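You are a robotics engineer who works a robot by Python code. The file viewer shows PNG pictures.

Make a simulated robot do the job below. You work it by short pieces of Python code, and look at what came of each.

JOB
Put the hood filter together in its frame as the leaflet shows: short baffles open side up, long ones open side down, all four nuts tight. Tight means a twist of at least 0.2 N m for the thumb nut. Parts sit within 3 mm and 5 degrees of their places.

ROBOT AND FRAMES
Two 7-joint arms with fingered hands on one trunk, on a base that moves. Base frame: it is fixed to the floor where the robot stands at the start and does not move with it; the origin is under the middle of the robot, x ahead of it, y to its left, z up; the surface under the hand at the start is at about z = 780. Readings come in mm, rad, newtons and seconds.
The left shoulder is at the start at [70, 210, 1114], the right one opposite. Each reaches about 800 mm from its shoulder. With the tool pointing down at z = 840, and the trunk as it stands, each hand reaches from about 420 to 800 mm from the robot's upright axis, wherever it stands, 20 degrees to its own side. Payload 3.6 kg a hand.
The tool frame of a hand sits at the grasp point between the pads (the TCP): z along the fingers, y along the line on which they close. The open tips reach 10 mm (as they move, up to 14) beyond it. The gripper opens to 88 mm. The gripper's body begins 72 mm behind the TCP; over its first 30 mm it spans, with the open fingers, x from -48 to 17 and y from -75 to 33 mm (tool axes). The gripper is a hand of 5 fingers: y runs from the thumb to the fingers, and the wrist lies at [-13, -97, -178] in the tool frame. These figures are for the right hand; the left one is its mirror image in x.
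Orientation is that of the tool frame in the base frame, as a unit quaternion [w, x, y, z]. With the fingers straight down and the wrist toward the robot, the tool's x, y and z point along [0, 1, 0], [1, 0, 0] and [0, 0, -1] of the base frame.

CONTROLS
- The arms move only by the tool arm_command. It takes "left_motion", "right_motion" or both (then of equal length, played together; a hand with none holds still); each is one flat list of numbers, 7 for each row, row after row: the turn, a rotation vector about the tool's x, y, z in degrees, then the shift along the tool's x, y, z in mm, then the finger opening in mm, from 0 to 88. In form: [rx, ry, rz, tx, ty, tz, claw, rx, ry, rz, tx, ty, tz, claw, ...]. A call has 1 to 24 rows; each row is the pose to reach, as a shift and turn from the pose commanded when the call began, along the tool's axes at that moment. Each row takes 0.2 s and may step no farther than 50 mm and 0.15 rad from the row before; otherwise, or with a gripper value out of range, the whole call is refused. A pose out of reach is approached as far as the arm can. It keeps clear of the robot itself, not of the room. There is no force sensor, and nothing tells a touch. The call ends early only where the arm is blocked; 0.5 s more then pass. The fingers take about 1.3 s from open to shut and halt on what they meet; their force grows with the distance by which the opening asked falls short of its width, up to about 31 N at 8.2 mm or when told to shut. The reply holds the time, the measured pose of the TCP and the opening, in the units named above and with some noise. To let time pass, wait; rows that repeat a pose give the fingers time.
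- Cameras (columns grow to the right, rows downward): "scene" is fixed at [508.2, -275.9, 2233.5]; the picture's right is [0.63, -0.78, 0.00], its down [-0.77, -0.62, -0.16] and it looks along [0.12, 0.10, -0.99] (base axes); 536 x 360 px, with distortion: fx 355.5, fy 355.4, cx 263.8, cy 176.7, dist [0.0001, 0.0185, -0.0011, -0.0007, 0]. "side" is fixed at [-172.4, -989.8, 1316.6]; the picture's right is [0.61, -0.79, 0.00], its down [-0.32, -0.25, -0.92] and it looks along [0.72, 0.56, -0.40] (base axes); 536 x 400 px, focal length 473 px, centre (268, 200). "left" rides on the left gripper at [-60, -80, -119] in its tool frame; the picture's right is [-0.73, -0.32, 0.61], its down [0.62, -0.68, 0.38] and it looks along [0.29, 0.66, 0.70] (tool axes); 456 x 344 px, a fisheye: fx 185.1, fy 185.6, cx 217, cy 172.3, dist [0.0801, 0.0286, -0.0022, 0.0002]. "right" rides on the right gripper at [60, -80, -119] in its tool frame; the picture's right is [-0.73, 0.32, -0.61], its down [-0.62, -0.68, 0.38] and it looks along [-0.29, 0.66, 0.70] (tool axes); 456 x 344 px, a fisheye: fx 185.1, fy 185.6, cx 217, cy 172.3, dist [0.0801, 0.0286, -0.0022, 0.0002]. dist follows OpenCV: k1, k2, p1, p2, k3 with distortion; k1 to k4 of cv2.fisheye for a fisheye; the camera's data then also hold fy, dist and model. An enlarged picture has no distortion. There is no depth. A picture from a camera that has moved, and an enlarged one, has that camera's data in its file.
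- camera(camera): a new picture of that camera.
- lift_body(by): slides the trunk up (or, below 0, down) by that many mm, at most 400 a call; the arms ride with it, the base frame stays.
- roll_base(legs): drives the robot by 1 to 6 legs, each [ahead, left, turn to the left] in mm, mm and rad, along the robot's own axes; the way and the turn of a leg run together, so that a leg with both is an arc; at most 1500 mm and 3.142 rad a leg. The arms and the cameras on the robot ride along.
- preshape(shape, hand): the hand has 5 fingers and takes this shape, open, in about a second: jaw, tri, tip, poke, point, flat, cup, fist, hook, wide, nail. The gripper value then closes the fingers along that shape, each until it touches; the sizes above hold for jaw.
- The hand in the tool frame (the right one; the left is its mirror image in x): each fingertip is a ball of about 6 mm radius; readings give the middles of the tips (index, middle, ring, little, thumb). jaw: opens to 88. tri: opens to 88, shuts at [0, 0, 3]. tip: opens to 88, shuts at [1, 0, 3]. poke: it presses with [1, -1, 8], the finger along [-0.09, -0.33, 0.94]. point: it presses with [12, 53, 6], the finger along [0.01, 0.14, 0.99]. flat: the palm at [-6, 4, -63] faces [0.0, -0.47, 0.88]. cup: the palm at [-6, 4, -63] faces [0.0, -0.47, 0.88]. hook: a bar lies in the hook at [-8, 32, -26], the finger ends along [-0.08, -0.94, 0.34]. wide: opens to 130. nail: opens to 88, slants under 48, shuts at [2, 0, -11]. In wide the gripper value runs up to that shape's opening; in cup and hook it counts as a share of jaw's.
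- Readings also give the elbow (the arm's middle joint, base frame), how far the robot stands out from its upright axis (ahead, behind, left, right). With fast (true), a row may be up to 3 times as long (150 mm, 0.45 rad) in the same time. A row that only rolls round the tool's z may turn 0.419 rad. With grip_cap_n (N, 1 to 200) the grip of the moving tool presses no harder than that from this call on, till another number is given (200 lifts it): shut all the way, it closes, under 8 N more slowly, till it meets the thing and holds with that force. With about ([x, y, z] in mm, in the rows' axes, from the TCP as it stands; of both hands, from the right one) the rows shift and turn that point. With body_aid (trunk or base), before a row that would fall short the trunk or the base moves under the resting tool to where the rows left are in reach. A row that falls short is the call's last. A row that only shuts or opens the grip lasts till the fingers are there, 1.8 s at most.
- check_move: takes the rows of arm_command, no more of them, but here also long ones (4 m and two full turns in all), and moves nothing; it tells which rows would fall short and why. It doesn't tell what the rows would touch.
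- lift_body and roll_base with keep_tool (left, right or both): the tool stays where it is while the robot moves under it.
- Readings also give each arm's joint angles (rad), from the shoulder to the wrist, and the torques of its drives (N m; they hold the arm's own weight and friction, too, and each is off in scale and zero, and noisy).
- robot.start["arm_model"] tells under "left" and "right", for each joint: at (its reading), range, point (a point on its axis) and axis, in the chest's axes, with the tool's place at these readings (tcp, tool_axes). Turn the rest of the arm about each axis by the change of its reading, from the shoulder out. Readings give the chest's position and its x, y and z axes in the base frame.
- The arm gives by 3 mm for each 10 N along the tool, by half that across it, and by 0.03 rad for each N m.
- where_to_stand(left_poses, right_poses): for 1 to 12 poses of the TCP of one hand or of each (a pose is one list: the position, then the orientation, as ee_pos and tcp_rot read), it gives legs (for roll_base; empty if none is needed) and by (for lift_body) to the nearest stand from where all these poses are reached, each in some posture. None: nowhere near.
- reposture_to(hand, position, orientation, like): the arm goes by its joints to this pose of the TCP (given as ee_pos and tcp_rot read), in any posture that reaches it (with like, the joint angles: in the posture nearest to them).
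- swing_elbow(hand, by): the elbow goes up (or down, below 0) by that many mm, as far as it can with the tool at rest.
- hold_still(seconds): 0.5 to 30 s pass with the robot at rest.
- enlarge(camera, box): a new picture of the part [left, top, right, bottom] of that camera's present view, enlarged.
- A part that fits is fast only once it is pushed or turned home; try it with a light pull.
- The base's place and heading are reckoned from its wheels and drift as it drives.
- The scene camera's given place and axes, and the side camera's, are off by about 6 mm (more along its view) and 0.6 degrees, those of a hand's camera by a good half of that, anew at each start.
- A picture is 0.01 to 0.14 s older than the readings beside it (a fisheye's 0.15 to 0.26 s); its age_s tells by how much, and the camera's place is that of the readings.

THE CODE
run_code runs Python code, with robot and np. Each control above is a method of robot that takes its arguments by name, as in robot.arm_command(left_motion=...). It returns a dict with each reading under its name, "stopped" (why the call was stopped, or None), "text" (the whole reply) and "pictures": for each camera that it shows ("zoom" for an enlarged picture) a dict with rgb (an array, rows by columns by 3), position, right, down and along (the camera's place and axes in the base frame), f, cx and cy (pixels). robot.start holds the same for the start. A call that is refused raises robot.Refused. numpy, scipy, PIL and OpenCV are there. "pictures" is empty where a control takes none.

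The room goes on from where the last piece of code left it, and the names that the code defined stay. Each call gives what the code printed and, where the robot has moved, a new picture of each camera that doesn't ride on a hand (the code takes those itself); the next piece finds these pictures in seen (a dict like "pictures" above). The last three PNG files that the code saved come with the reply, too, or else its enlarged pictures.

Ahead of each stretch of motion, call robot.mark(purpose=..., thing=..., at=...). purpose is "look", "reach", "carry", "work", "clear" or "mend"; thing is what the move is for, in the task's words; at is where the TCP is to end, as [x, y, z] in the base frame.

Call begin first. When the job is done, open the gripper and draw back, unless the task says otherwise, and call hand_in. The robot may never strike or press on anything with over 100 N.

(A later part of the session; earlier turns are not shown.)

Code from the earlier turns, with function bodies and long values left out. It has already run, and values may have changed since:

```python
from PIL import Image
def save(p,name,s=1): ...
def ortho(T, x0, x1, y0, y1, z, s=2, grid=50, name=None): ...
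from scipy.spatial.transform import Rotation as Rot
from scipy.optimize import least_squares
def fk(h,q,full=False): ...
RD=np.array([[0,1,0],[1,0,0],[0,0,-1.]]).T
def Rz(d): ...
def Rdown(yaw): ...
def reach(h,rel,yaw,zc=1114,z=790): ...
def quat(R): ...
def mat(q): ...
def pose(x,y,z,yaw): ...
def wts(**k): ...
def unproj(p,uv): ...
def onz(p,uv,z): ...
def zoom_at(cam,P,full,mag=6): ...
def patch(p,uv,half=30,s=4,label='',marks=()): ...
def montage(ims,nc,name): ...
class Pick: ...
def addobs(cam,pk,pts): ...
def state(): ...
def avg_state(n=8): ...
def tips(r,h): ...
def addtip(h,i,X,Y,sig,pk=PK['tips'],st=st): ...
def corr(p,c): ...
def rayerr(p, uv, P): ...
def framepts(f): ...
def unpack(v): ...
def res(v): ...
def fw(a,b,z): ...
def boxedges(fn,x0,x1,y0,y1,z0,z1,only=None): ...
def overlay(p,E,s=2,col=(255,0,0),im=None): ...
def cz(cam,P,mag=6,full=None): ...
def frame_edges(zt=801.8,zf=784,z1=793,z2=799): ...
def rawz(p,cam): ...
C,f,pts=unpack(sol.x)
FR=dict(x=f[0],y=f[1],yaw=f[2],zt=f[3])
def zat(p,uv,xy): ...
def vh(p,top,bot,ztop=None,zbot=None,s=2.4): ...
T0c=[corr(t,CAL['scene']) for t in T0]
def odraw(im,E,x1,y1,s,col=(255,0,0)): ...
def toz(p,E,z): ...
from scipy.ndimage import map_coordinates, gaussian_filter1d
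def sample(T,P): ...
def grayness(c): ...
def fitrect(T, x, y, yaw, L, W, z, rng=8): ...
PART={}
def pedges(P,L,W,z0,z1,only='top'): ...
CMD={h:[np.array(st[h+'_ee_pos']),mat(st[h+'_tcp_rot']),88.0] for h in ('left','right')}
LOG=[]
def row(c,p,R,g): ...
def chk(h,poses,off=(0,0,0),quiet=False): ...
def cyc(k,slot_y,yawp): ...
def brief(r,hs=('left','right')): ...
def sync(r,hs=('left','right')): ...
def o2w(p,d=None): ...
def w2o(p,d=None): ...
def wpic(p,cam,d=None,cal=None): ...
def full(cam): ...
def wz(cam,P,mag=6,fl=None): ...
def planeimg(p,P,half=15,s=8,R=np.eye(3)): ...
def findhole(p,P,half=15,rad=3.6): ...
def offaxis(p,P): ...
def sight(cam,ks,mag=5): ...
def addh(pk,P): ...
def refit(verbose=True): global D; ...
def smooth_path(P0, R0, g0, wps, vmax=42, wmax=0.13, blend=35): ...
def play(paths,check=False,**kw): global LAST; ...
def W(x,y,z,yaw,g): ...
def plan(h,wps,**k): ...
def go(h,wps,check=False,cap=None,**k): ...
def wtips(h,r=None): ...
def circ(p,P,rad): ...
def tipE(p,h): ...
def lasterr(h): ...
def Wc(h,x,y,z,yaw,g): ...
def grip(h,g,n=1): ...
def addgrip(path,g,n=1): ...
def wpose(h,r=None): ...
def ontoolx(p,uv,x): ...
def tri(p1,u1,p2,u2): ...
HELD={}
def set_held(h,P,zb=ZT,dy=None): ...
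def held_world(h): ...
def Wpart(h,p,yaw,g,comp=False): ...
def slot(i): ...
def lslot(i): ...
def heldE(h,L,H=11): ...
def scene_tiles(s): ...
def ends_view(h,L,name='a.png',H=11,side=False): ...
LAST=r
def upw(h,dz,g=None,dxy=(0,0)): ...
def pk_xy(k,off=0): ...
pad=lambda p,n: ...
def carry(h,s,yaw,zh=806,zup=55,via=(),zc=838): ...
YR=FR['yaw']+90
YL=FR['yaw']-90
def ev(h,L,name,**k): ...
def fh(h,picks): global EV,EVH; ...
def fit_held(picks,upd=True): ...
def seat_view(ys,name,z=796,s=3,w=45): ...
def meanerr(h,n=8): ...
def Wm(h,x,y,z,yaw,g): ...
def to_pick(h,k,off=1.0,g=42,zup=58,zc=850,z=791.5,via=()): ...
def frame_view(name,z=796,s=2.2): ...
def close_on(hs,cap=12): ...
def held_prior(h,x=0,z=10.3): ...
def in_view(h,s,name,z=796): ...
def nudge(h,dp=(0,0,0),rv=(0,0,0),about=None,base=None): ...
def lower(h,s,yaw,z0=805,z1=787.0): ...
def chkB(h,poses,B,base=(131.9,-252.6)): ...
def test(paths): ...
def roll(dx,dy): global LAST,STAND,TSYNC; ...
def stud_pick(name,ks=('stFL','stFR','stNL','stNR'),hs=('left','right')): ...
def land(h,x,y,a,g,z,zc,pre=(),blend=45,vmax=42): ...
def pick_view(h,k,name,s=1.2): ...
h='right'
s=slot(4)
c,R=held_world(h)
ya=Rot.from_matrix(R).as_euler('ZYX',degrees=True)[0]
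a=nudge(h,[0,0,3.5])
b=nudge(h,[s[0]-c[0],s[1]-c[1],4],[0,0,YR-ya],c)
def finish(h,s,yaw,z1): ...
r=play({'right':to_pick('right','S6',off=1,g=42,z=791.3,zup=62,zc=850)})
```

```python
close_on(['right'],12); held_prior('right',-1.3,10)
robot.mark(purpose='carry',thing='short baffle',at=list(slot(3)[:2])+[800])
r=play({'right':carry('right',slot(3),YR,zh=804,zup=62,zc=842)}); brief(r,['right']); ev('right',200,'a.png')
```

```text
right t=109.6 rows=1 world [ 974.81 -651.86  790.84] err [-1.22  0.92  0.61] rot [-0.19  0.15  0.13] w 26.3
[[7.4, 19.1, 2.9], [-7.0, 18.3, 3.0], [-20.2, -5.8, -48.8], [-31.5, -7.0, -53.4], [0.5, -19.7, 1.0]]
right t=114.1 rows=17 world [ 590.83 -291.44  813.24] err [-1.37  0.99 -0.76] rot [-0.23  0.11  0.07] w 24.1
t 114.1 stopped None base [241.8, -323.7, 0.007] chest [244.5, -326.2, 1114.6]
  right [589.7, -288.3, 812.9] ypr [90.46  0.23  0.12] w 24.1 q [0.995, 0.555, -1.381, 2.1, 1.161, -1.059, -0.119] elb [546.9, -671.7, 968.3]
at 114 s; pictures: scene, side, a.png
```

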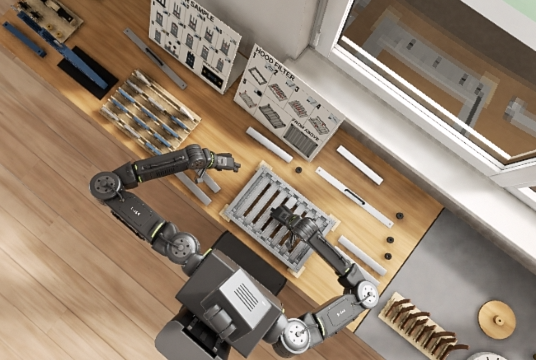

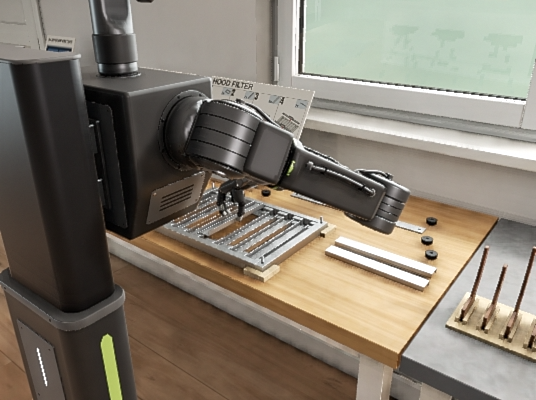

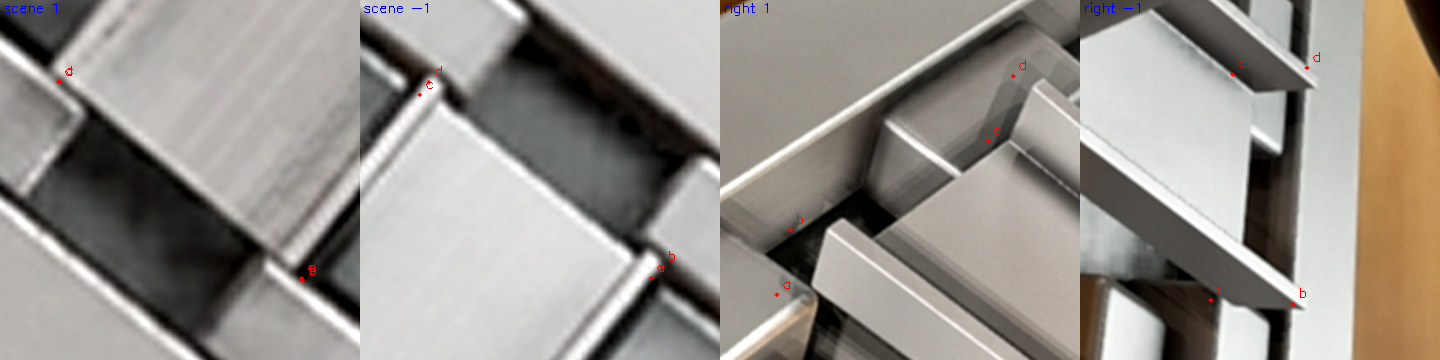

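```python
h='right'; s=slot(3)
fh(h,[(295,266,'b'),(53,70,'d'),(430,74,'d'),(662,260,'b'),(826,229,'b'),(812,287,'a'),(1044,79,'d'),(1010,141,(13.5,100,1.5)),(1318,84,'d'),(1305,309,'b'),(1233,305,'a'),(1254,92,(13.5,-100,1.5))]); print(s)
r=play({h:lower(h,s,YR,z0=804,z1=796)}); ev(h,200,'a.png')
```

```text
right shift [0.58 0.69 0.31] p,r,y [ 0.26  0.6  -0.26] res [0.1 0.3 0.1 0.1 0.2 0.6 0.1 0.1 1.2 0.4 1.  0.2] cam [-1.21 -0.39 -0.1 ]
  now: centre [ 592.69 -291.28  803.55] yaw,roll,pitch [89.97  0.83  0.37]
[ 593.5  -292.92    0.  ]
right t=115.6 rows=5 world [ 591.93 -293.44  807.64] err [-1.02  0.77  1.2 ] rot [-0.03  0.14 -0.12] w 24.1
at 116 s; pictures: scene, side, a.png
```

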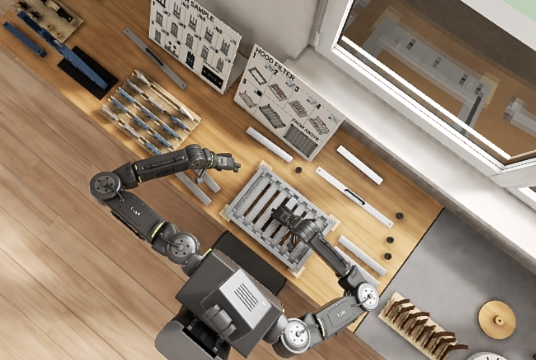

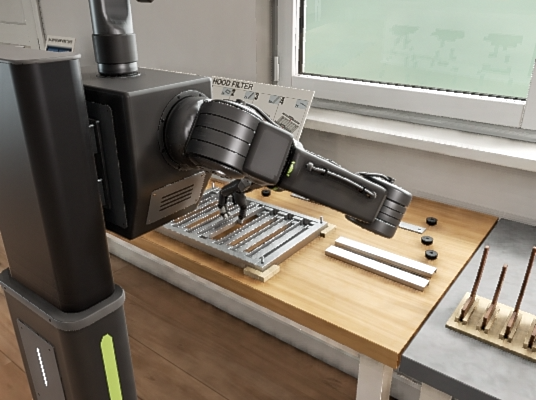

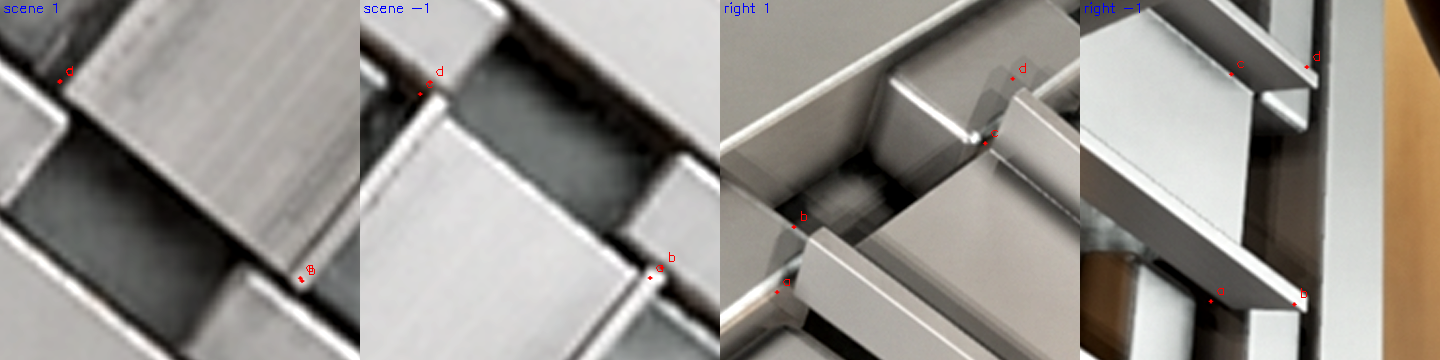

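```python
fh(h,[(305,292,'b'),(62,96,'d'),(435,91,'d'),(667,277,'b'),(809,236,'b'),(795,295,'a'),(1024,87,'d'),(991,148,(13.5,100,1.5)),(1318,84,'d'),(1306,311,'b'),(1235,307,'a'),(1255,94,(13.5,-100,1.5))]); print(s)
r=play({h:finish(h,s,YR,789.3)}); in_view(h,s,'a.png')
```

```text
right shift [-0.55 -1.03  0.35] p,r,y [-0.19  0.18 -0.02] res [0.  0.3 0.1 0.1 0.2 0.5 0.2 0.1 1.2 0.5 1.3 0.4] cam [-1.66 -0.34 -0.83]
  now: centre [ 593.29 -294.15  798.31] yaw,roll,pitch [89.95 -0.02 -0.16]
[ 593.5  -292.92    0.  ]
right t=117.0 rows=5 world [ 592.13 -292.74  798.44] err [-1.05  0.25  1.01] rot [-0.01  0.09  0.12] w 24.8
at 117 s; pictures: scene, side, a.png
```

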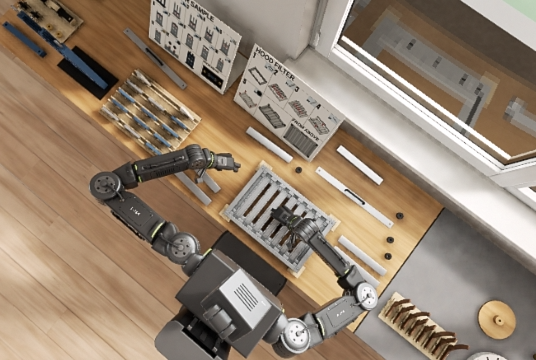

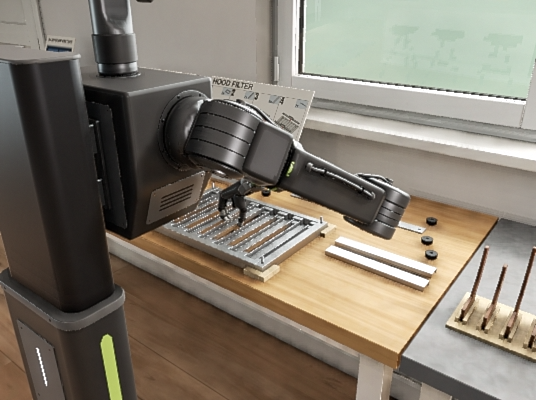

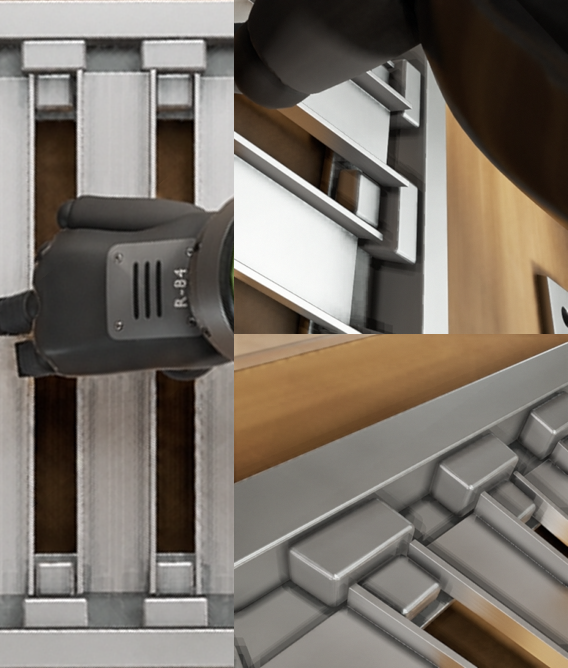

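```python
ev(h,200,'a.png'); ps=wz('side',held_world(h)[0]+[60,0,10],6); Image.fromarray(overlay(ps,heldE(h,200,12),1.6)).save('b.png')
```

```text
at 117 s; pictures: a.png, b.png
```

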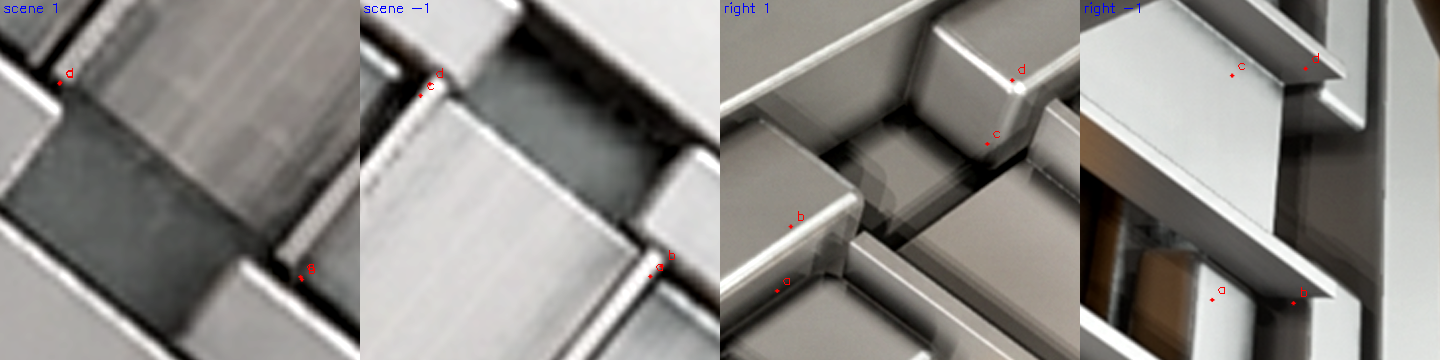

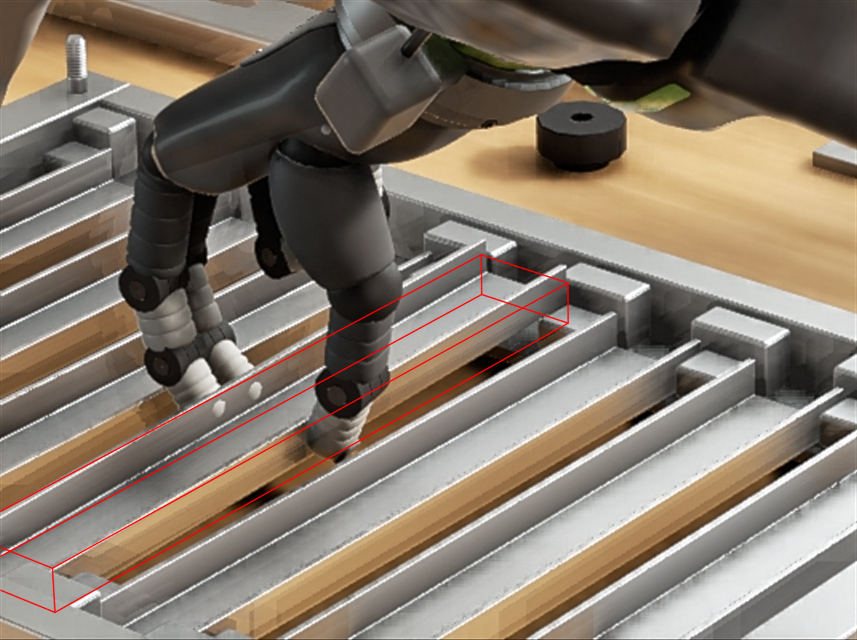

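```python
fh(h,[(289,264,'b'),(53,75,'d'),(433,73,'d'),(668,260,'b'),(848,243,'b'),(1059,99,'d'),(1028,159,(13.5,100,1.5)),(1347,78,'d'),(1336,297,'b'),(1263,296,'a'),(1284,85,(13.5,-100,1.5))]); print(s)
def endpos(h,L):
    c,R=held_world(h); Q=Rz(-FR['yaw'])
    for e in(1,-1): print('  end in frame axes',Q@(c+R@[0,e*L/2,0]-[FR['x'],FR['y'],0]))
endpos(h,200)
T=[wz('scene',[s[0]+95,s[1],800],6)]; im=ortho(T,665,715,s[1]-35,s[1]+35,800,s=10,grid=0,name='a.png')
```

```text
right shift [0.8  0.84 0.4 ] p,r,y [-1.47 -0.33 -0.35] res [0.4 0.6 0.2 0.3 0.2 0.1 0.1 1.5 0.6 0.8 0.2] cam [-3.15 -0.45 -1.35]
  now: centre [ 594.28 -292.59  789.51] yaw,roll,pitch [90.06 -0.35 -1.52]
[ 593.5  -292.92    0.  ]
  end in frame axes [-99.18   0.52 786.85]
  end in frame axes [100.75   0.14 792.17]
at 117 s; pictures: a.png
```

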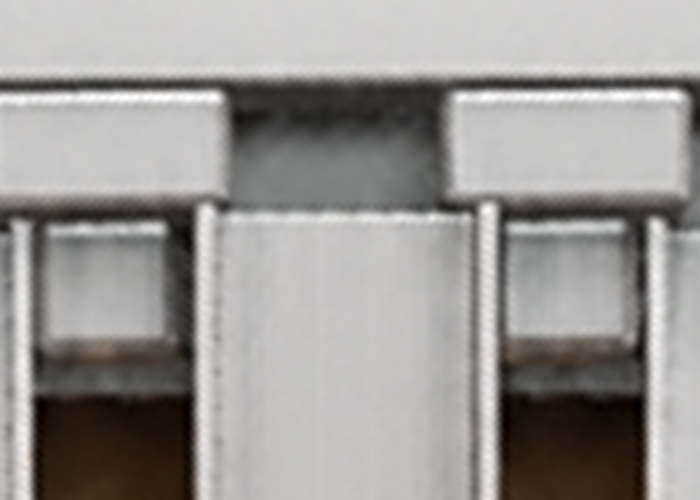

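```python
FR0=dict(FR)
def fw0(a,b,z): return np.array([FR0['x'],FR0['y'],0])+Rz(FR0['yaw'])@np.array([a,b,z])
def frame_tiles():
    fs=full('scene'); return [wz('scene',[593+dx,-293+dy,800],6,fs) for dx in(-100,0,100) for dy in(-160,-55,55,160)]
def outline(T,z=804):
    ts=np.arange(-4,4.01,.1); out=[]
    segs=[((s*128,y),(s,0)) for s in(1,-1) for y in np.arange(-135,136,27)]+[((x,s*188),(0,s)) for s in(1,-1) for x in np.arange(-75,76,25)]
    for (a,b),n in segs:
        t=np.array([n[1],n[0]]); P=np.array([[fw0(*(np.array([a,b])+t*u+np.array(n)*v),z) for v in ts] for u in np.linspace(-10,10,9)])
        g=grayness(sample(T,P)).mean(0); d=-gaussian_filter1d(g,4,order=1); i=np.argmax(d); out.append((a,b,n[0],n[1],ts[i],g[:10].mean()-g[-10:].mean()))
    return np.array(out)
OL0=outline(T0c)
def refit_frame(T=None):
    T=T or frame_tiles(); o=outline(T); ok=(o[:,5]>0.2)&(OL0[:,5]>0.2); d=(o[:,4]-OL0[:,4])[ok]; o=o[ok]
    A=np.stack([o[:,2],o[:,3],np.radians(1)*(-o[:,1]*o[:,2]+o[:,0]*o[:,3])],1)
    s=least_squares(lambda v:(A@v-d)/.15,np.zeros(3),loss='cauchy'); v=s.x
    FR.update(x=FR0['x']+v[0],y=FR0['y']+v[1],yaw=FR0['yaw']+v[2]); print('frame shift',v,'n',[int((ok&(OL0[:,2]==a)&(OL0[:,3]==b)).sum()) for a,b in((1,0),(-1,0),(0,1),(0,-1))],'rms',round(float(np.median(np.abs(A@v-d))),2))
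    global YR,YL
    YR=FR['yaw']+90; YL=FR['yaw']-90
    for n,(a,b) in dict(FL=(1,1),FR=(1,-1),NL=(-1,1),NR=(-1,-1)).items(): pts['st'+n]=fw(a*114,b*178,821)
    return T
T=refit_frame(); endpos(h,200)
im=ortho(T,455,732,-492,-94,800,s=3,grid=0); Image.fromarray(odraw(im,toz(T[0],frame_edges(804,784.8,794,801.5),800),732,-94,3)).save('a.png')
```

```text
frame shift [-0.52  1.    0.  ] n [11, 9, 7, 5] rms 0.08
  end in frame axes [-98.67  -0.48 786.85]
  end in frame axes [101.26  -0.87 792.17]
at 117 s; pictures: a.png
```

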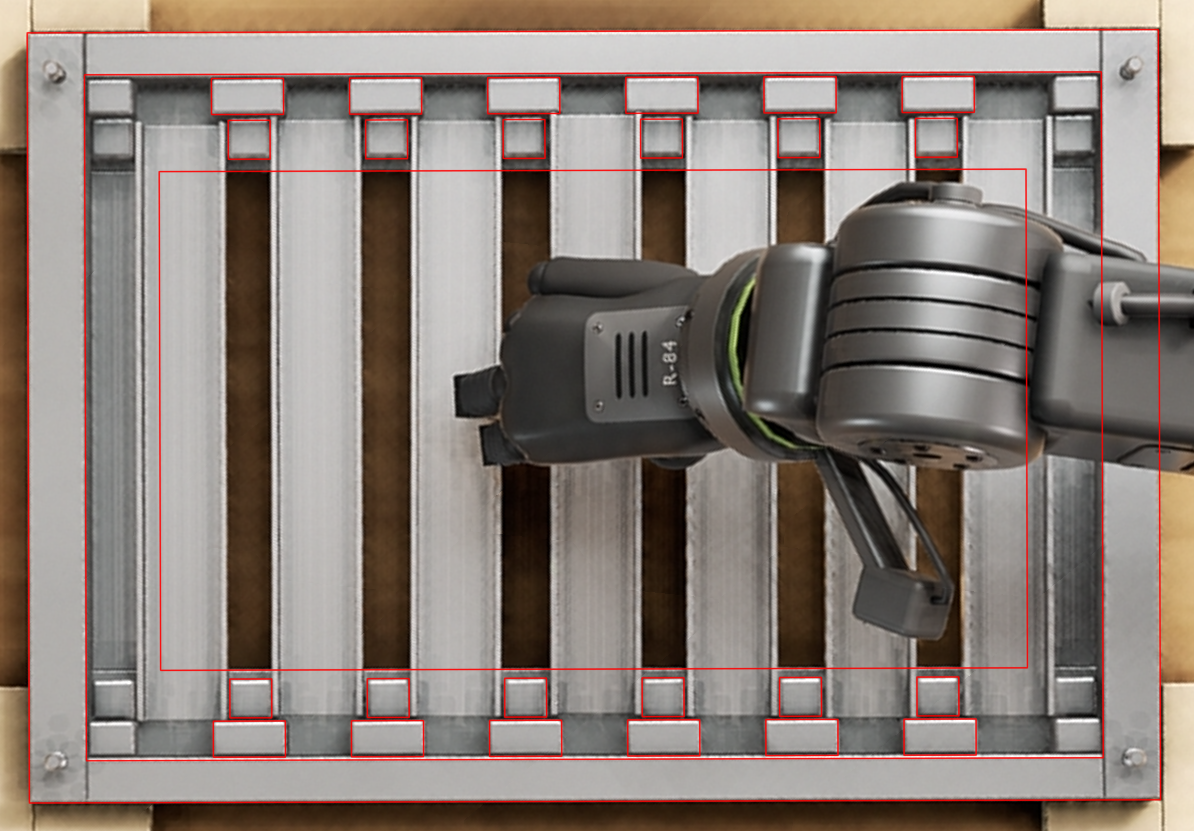

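```python
s=slot(3); c,R=held_world(h)
a=nudge(h,[s[0]-c[0],s[1]-c[1],0.3],[0,0,0.1],c); b=Wpart(h,[s[0],s[1],789.3],YR,0,True)
r=play({h:[a,b]}); ev(h,200,'a.png')
```

```text
right t=117.7 rows=2 world [ 591.34 -291.14  797.34] err [-0.79  1.13  0.07] rot [-0.13 -0.17  0.03] w 24.8
at 118 s; pictures: scene, side, a.png
```

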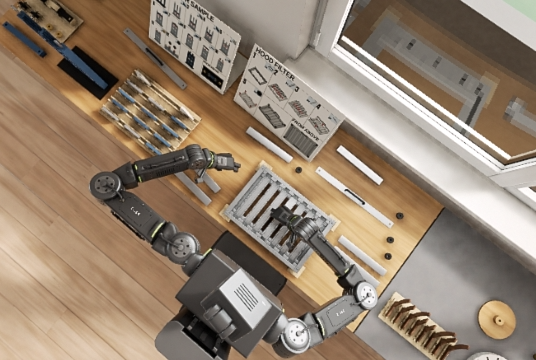

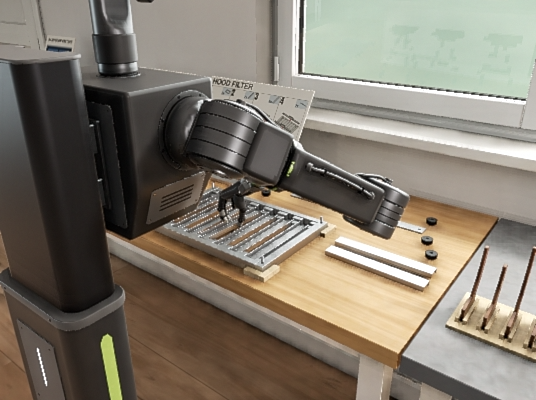

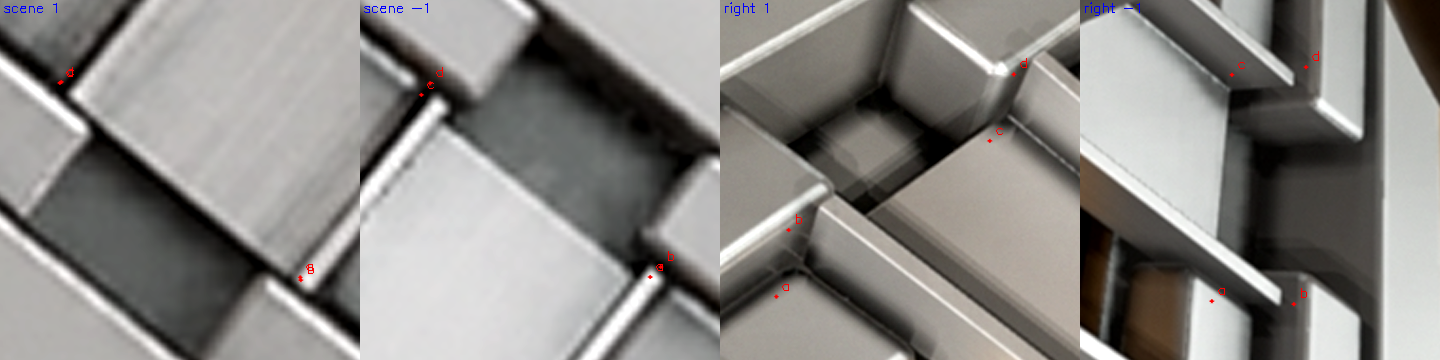

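```python
fh(h,[(310,293,'b'),(68,94,'d'),(436,95,'d'),(666,276,'b'),(818,206,'b'),(1042,51,'d'),(1009,117,(13.5,100,1.5)),(1294,81,'d'),(1281,303,'b'),(1229,90,(13.5,-100,1.5))]); endpos(h,200)
c,R=held_world(h); zs=[(c+R@[0,e*100,0])[2] for e in(1,-1)]
assert max(zs)<793
robot.mark(purpose='clear',thing='short baffle',at=list(s[:2])+[850])
r=play({h:grip(h,34)})
robot.mark(purpose='reach',thing='long baffle',at=list(PART['L4'][:2])+[791])
r=play({h:to_pick(h,'L4',off=1,g=42,z=790.8,zup=60,zc=850)}); brief(r,[h]); pick_view(h,'L4','a.png')
T=refit_frame(); ortho(T,455,732,-492,-94,797,s=2.4,grid=0,name='b.png');
ps=wz('side',fw(60,0,790),3.3); save(ps,'c.png',2)
```

```text
right shift [-0.66 -1.32  0.75] p,r,y [2.41 0.24 0.04] res [0.3 0.2 0.1 0.3 0.1 0.2 0.2 0.8 0.6 0.2] cam [-2.    0.16 -1.07]
  now: centre [ 592.63 -292.38  789.12] yaw,roll,pitch [90.11  0.35  2.14]
  end in frame axes [-100.28   -0.34  792.85]
  end in frame axes [ 99.58  -0.58 785.38]
right t=119.1 rows=1 world [ 591.23 -291.64  797.74] err [-0.89  0.63  0.47] rot [-0.13 -0.06  0.03] w 32.5
right t=124.2 rows=19 world [ 974.05 -414.85  789.54] err [-0.22  1.33 -0.74] rot [-0.04  0.32  0.16] w 41.4
t 124.2 stopped None base [241.8, -323.7, 0.007] chest [243.7, -325.4, 1114.5]
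  right [973.4, -410.2, 789.2] ypr [-1.46  0.24  0.08] w 41.4 q [1.213, 0.068, -1.175, 0.567, 0.71, -0.906, 0.634] elb [604.8, -527.4, 1017.0]
frame shift [-0.47  1.01  0.  ] n [11, 9, 7, 7] rms 0.05
at 124 s; pictures: scene, side, a.png, b.png, c.png
```

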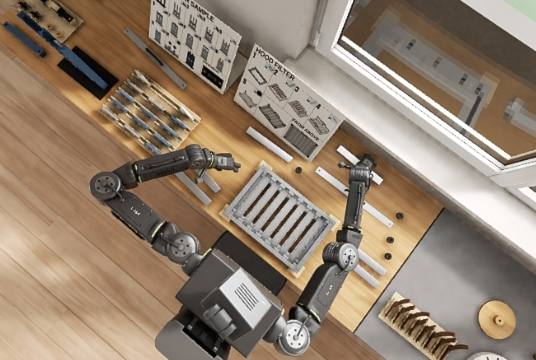

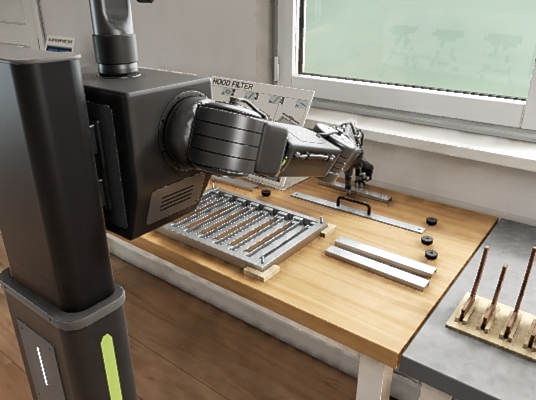

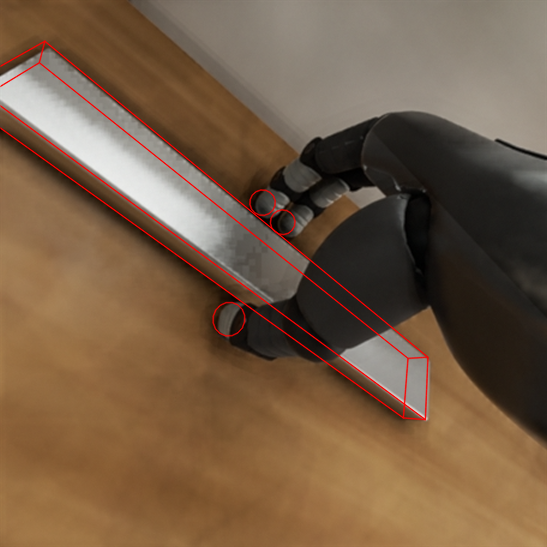

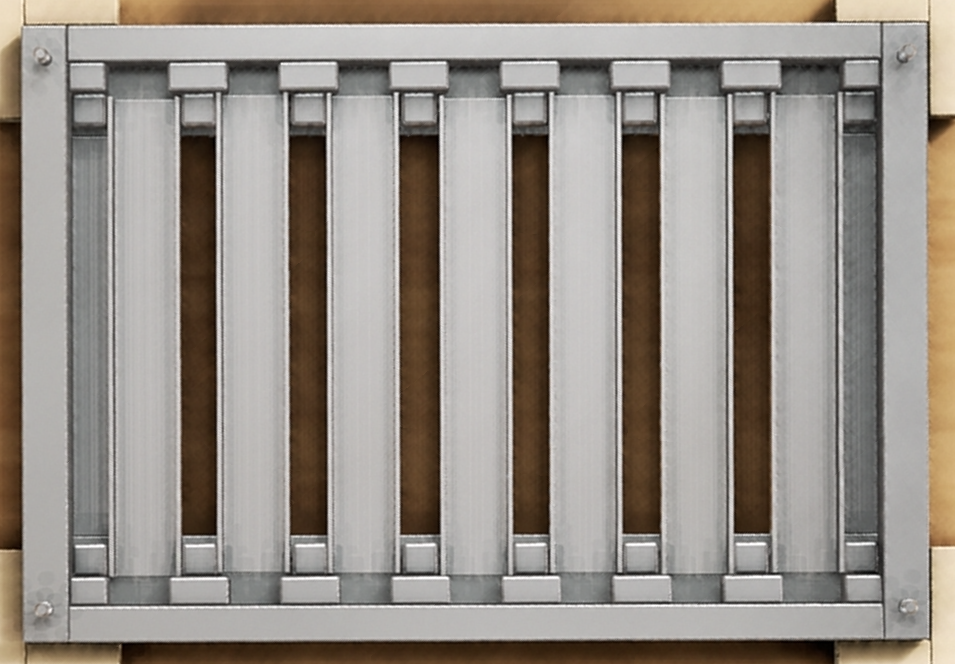

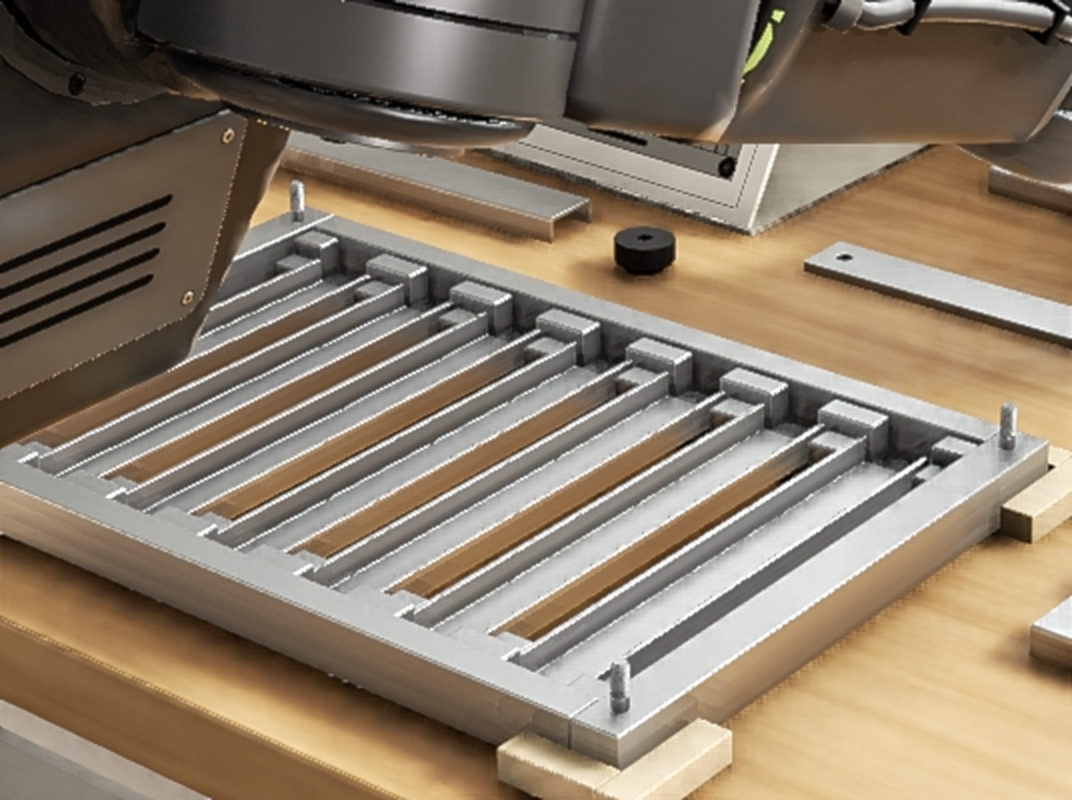

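```python
close_on([h],11); held_prior(h,-1.3,9.3)
pick_view(h,'L4','a.png')
robot.mark(purpose='carry',thing='long baffle',at=list(lslot(5)[:2])+[803])
r=play({h:[upw(h,4),upw(h,10),upw(h,16)]}); print(r['right_fingertips'])
ph=wz(h,wpose(h)[0],2.0); Image.fromarray(overlay(ph,heldE(h,224,12)+tipE(ph,h),1.2)).save('b.png')
ps=wz('side',wpose(h)[0],4); Image.fromarray(overlay(ps,heldE(h,224,12),2)).save('c.png')
```

```text
right t=125.9 rows=1 world [ 973.64 -415.95  789.54] err [-0.62  0.23 -0.74] rot [0.05 0.57 0.17] w 25.7
[[7.2, 18.1, 3.2], [-8.6, 17.6, 3.1], [-21.1, -4.9, -51.0], [-29.4, -6.0, -56.5], [-0.5, -19.1, 1.2]]
right t=127.0 rows=3 world [ 972.35 -415.15  805.54] err [-1.92  1.03 -0.74] rot [0.05 0.57 0.17] w 25.9
[[7.2, 18.1, 3.2], [-8.6, 17.6, 3.1], [-20.4, -4.2, -55.3], [-31.4, -3.6, -59.5], [-0.5, -19.1, 1.2]]
at 127 s; pictures: scene, side, a.png, b.png, c.png
```

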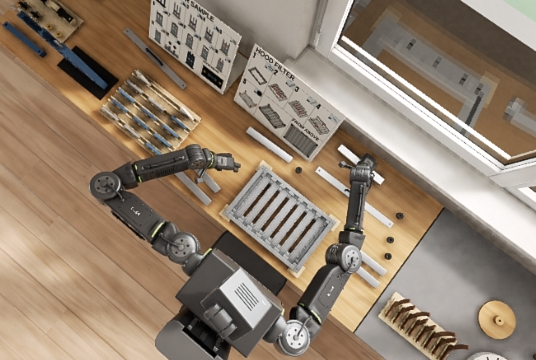

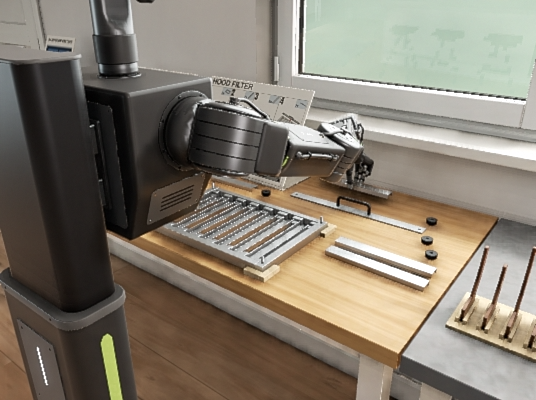

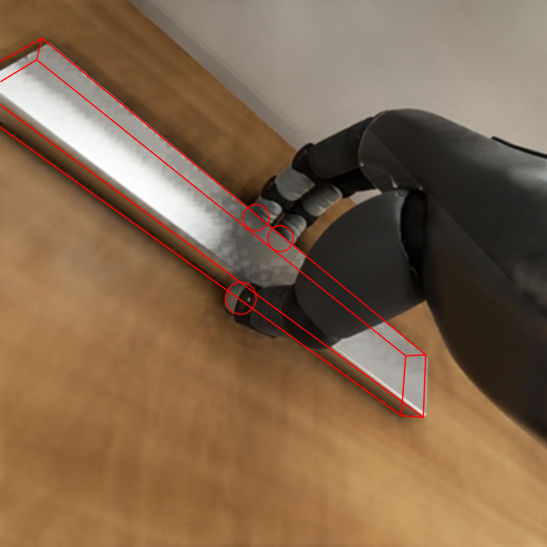

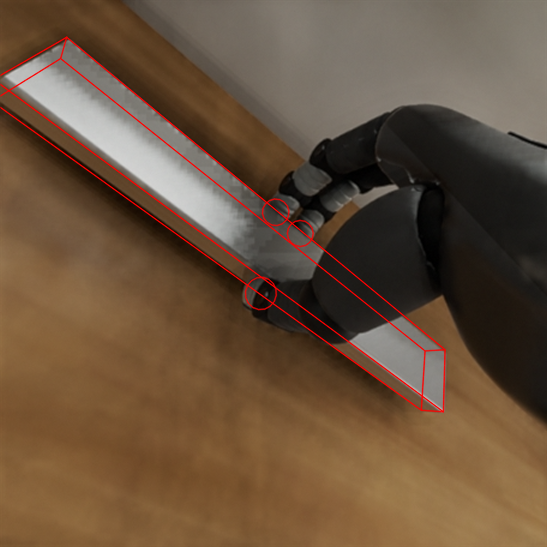

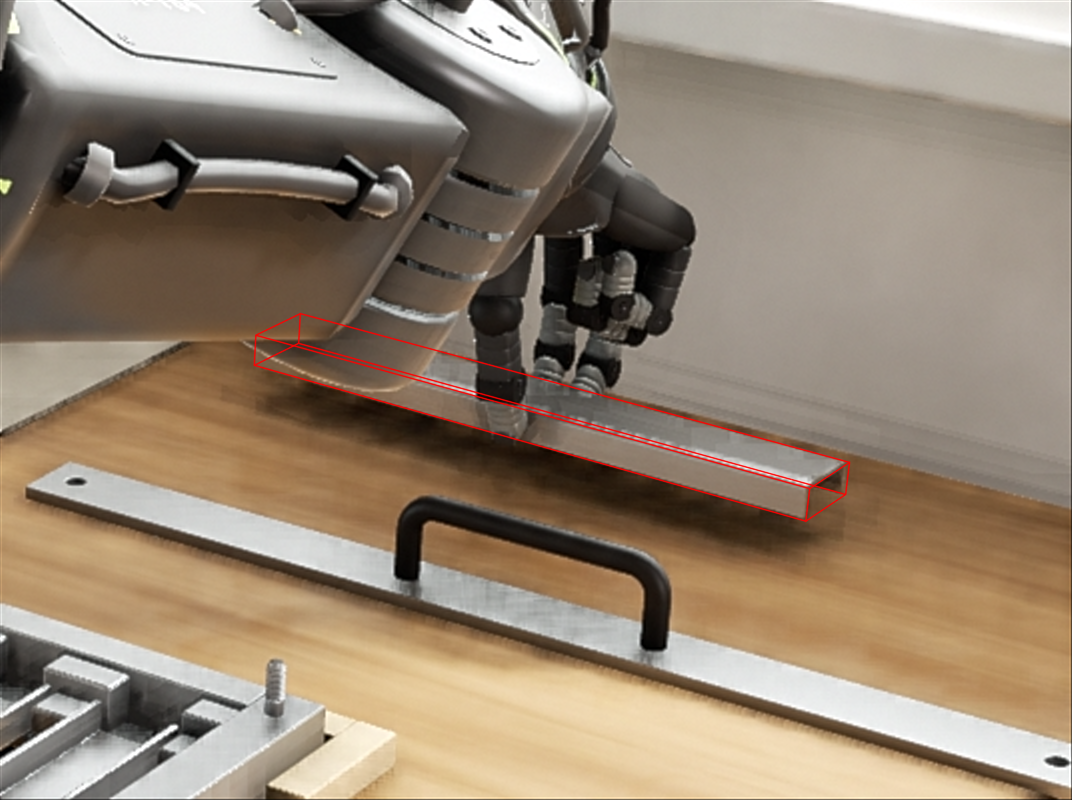

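```python
def carryL(h,s,yaw,zup=45,zh=806.5,vmax=36,via=(),zc=840):
    return plan(h,[upw(h,zup,0)]+list(via)+[Wpart(h,[s[0],s[1],zc],yaw,0),Wpart(h,[s[0],s[1],zh],yaw,0)],blend=45,vmax=vmax,wmax=0.115)
pr=carryL('right',lslot(5),YR,zup=48)
x,y=pk_xy('L3',0.5); pl=land('left',x,y,PART['L3'][2],40,790.6,850,vmax=25)
r=play({'right':pr,'left':pl}); brief(r); ev('right',224,'a.png'); pick_view('left','L3','b.png')
```

```text
right t=131.7 rows=18 world [ 592.39 -404.44  817.14] err [0.32 1.85 1.34] rot [-0.11 -0.   -0.05] w 23.9
left t=131.7 rows=18 world [805.21 -71.18 791.34] err [ 0.49 -1.13  0.43] rot [-0.37 -0.08  0.06] w 39.9
t 131.7 stopped None base [241.8, -323.7, 0.007] chest [244.1, -326.4, 1115.8]
  left [803.2, -67.2, 791.0] ypr [ 2.43 -0.08 -0.24] w 39.9 q [1.293, 0.99, -1.669, 1.777, 0.731, -0.922, 1.155] elb [492.9, 124.6, 1058.8]
  right [591.7, -401.3, 816.8] ypr [90.34  0.11  0.  ] w 23.9 q [0.925, 0.939, -1.283, 2.232, 1.368, -0.997, -0.407] elb [482.9, -767.1, 1000.6]
at 132 s; pictures: scene, side, a.png, b.png
```

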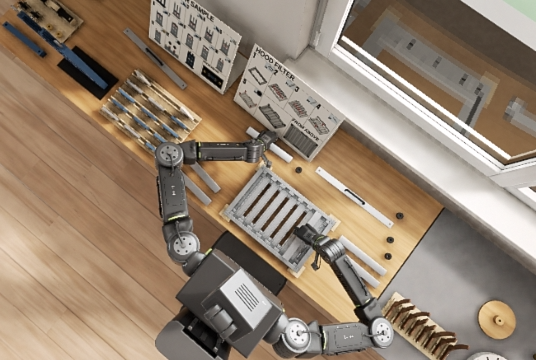

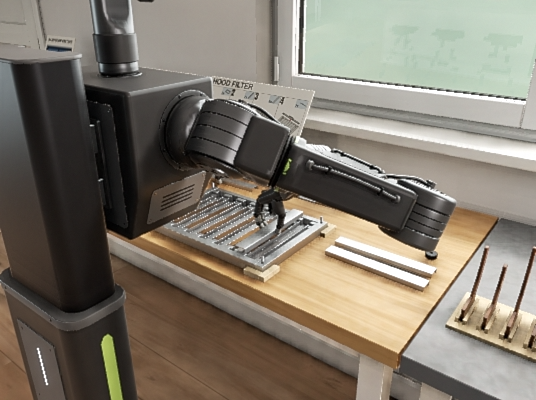

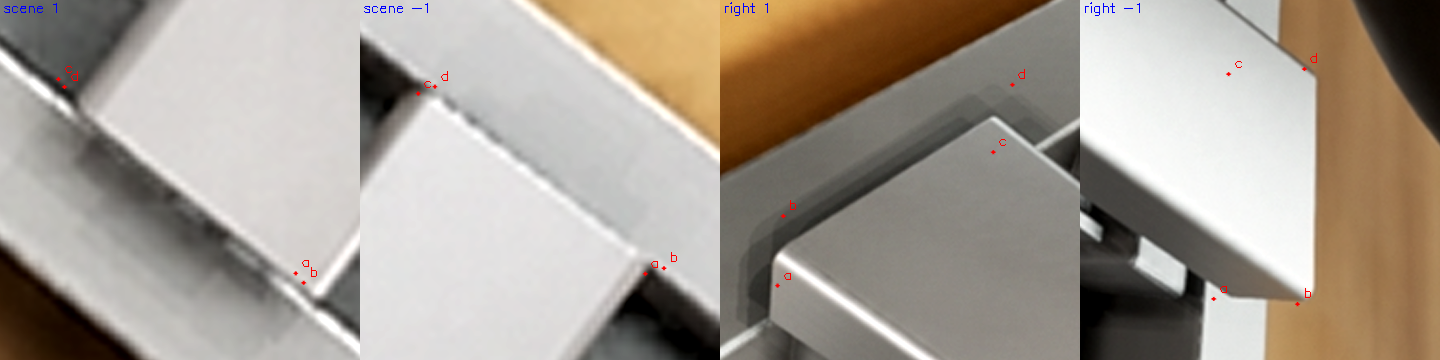

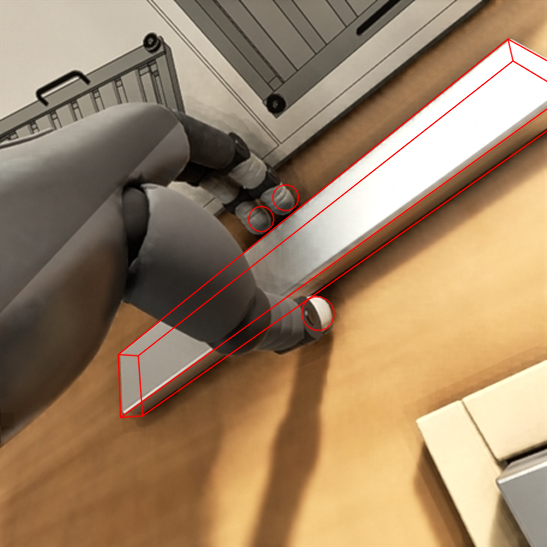

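```python
h='right'; s=lslot(5); refit_frame(); s=lslot(5)
fh(h,[(317,298,'b'),(80,108,'d'),(422,90,'d'),(650,262,'b'),(773,257,'b'),(770,320,'a'),(995,116,'d'),(1317,77,'d'),(1314,301,'b'),(1229,296,'a')]); endpos(h,224)
r=play({h:smooth_path(*CMD[h],[Wpart(h,[s[0],s[1],804],YR,0,True)],vmax=4)}); ev(h,224,'a.png')
```

```text
frame shift [-0.52  0.99 -0.  ] n [11, 9, 7, 4] rms 0.07
right shift [-0.49 -0.62 -0.81] p,r,y [-0.97 -0.15  0.93] res [0.2 0.3 0.4 0.4 0.2 0.3 0.3 1.4 0.3 0.2] cam [-0.89 -0.87 -0.28]
  now: centre [ 593.2  -405.71  807.04] yaw,roll,pitch [91.05 -0.03 -0.97]
  end in frame axes [-112.07 -115.5   805.13]
  end in frame axes [ 111.87 -112.04  808.94]
right t=132.6 rows=3 world [ 590.98 -407.34  813.94] err [-1.38  0.16  1.16] rot [-0.07  0.29  0.15] w 23.5
at 133 s; pictures: scene, side, a.png
```

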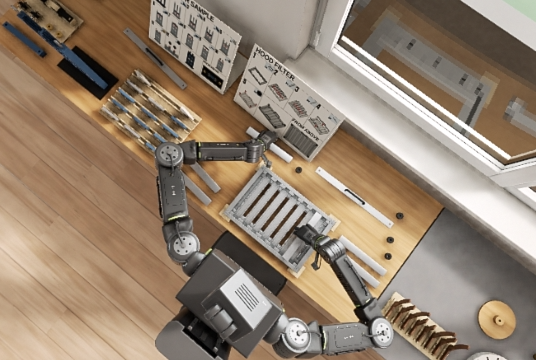

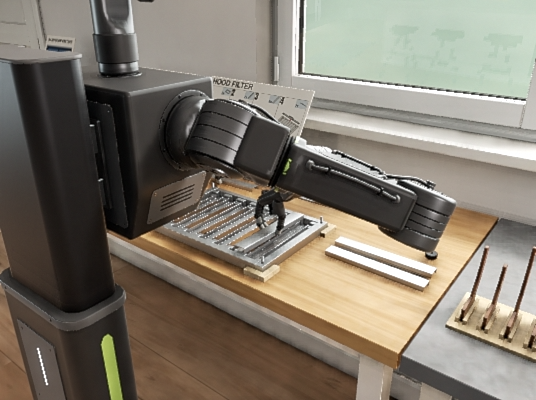

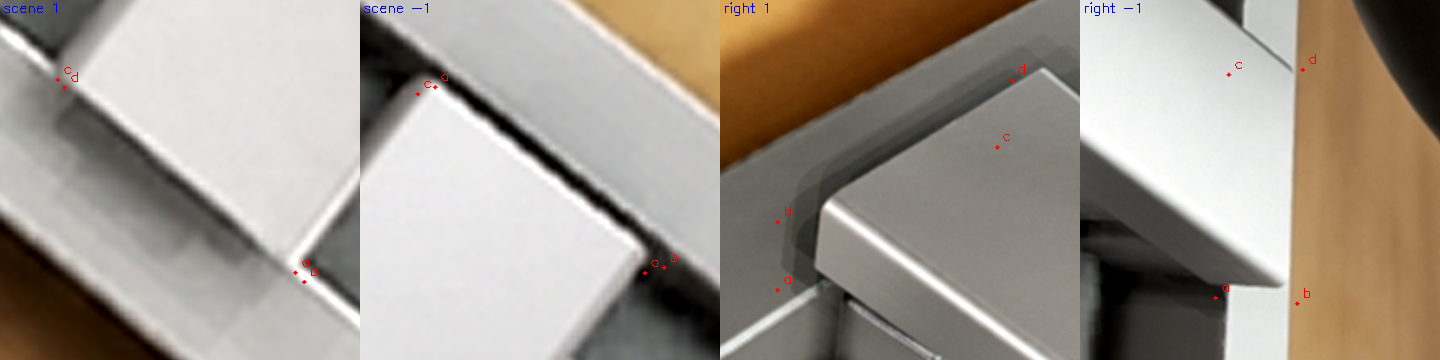

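```python
fh(h,[(294,265,'b'),(66,78,'d'),(425,73,'d'),(652,253,'b'),(822,204,'b'),(816,269,'a'),(1044,67,'d'),(1296,70,'d'),(1289,288,'b'),(1203,285,'a')]); endpos(h,224)
def end_zoom(h,L,name,z=None):
    c,R=held_world(h); fs=full('scene'); ims=[]
    for e in(1,-1):
        P=c+R@[0,e*L/2,12]; T=[wz('scene',P,6,fs)]; zz=z or P[2]
        x0=FR['x']+np.sign(P[0]-FR['x'])*108
        im=ortho(T,x0-25,x0+25,P[1]-35,P[1]+35,zz,s=8,grid=0); lo,hi=np.percentile(im,[1,99.7]); im=np.clip((im-lo)/(hi-lo)*255,0,255).astype(np.uint8)
        ims.append(odraw(im,heldE(h,L,12)[4:8],x0+25,P[1]+35,8))
    Image.fromarray(np.hstack(ims)).save(name)
end_zoom(h,224,'a.png')
```

```text
right shift [0.52 1.65 0.06] p,r,y [ 1.32 -0.2  -0.06] res [0.3 1.1 0.1 0.1 0.2 0.3 0.4 0.8 0.5 0.4] cam [-0.65  0.07 -0.71]
  now: centre [ 592.07 -406.96  803.88] yaw,roll,pitch [90.29 -0.24  1.6 ]
  end in frame axes [-113.19 -115.29  807.02]
  end in frame axes [ 110.72 -114.75  800.75]
at 133 s; pictures: a.png
```

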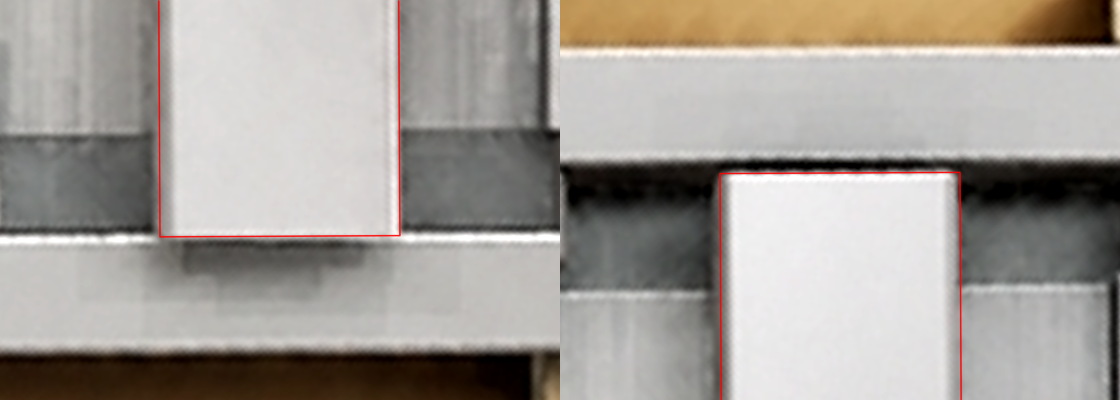

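```python
r=play({h:finish(h,s,YR,793.8)}); ev(h,224,'a.png')
```

```text
right t=133.9 rows=5 world [ 590.98 -406.64  804.14] err [-2.34  0.78  1.48] rot [ 0.15  0.4  -0.06] w 23.0
at 134 s; pictures: scene, side, a.png
```

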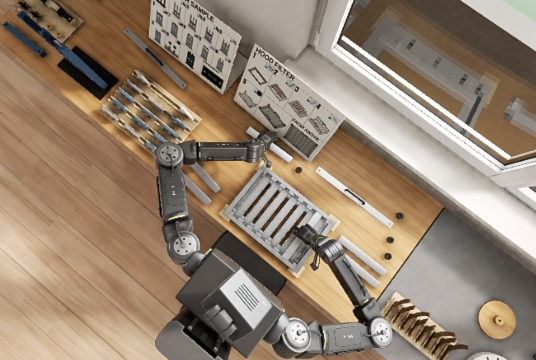

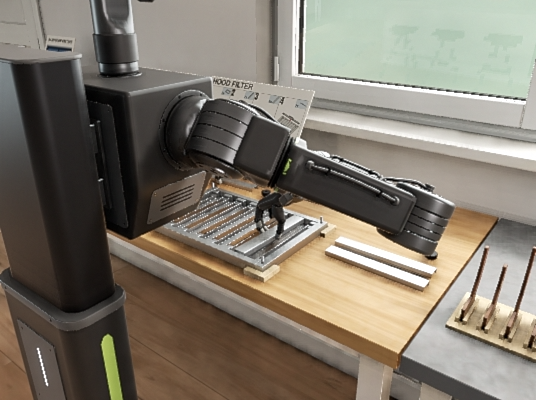

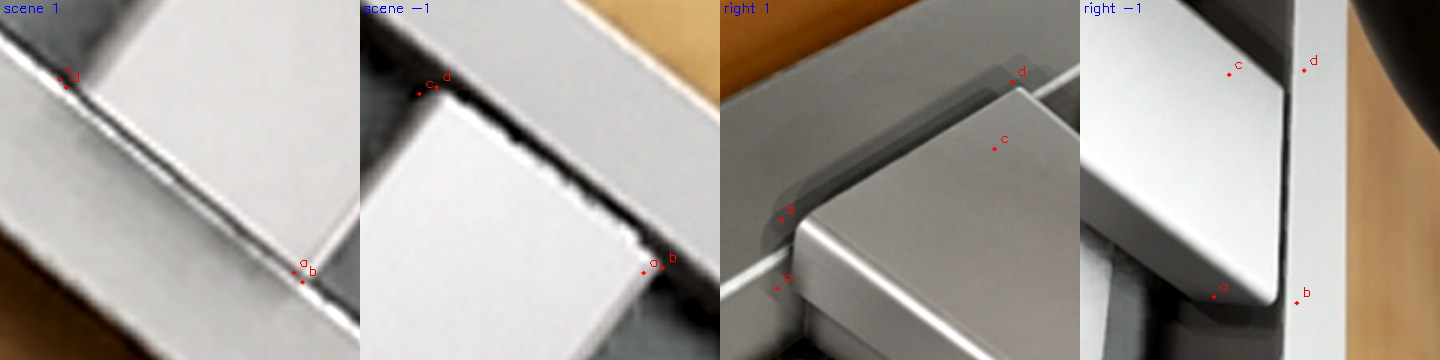

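```python
fh(h,[(310,279,'b'),(82,91,'d'),(437,88,'d'),(665,269,'b'),(797,222,'b'),(792,288,'a'),(1020,86,'d'),(1285,90,'d'),(1277,307,'b')]); endpos(h,224); end_zoom(h,224,'a.png')
```

```text
right shift [ 0.35 -0.73 -0.79] p,r,y [1.4  0.72 0.01] res [0.4 0.8 0.2 0.1 0.1 0.5 0.6 1.1 0.5] cam [-0.29 -0.34 -0.65]
  now: centre [ 592.68 -407.    793.33] yaw,roll,pitch [89.97  0.5   1.51]
  end in frame axes [-112.58 -114.67  796.28]
  end in frame axes [ 111.34 -115.46  790.38]
at 134 s; pictures: a.png
```

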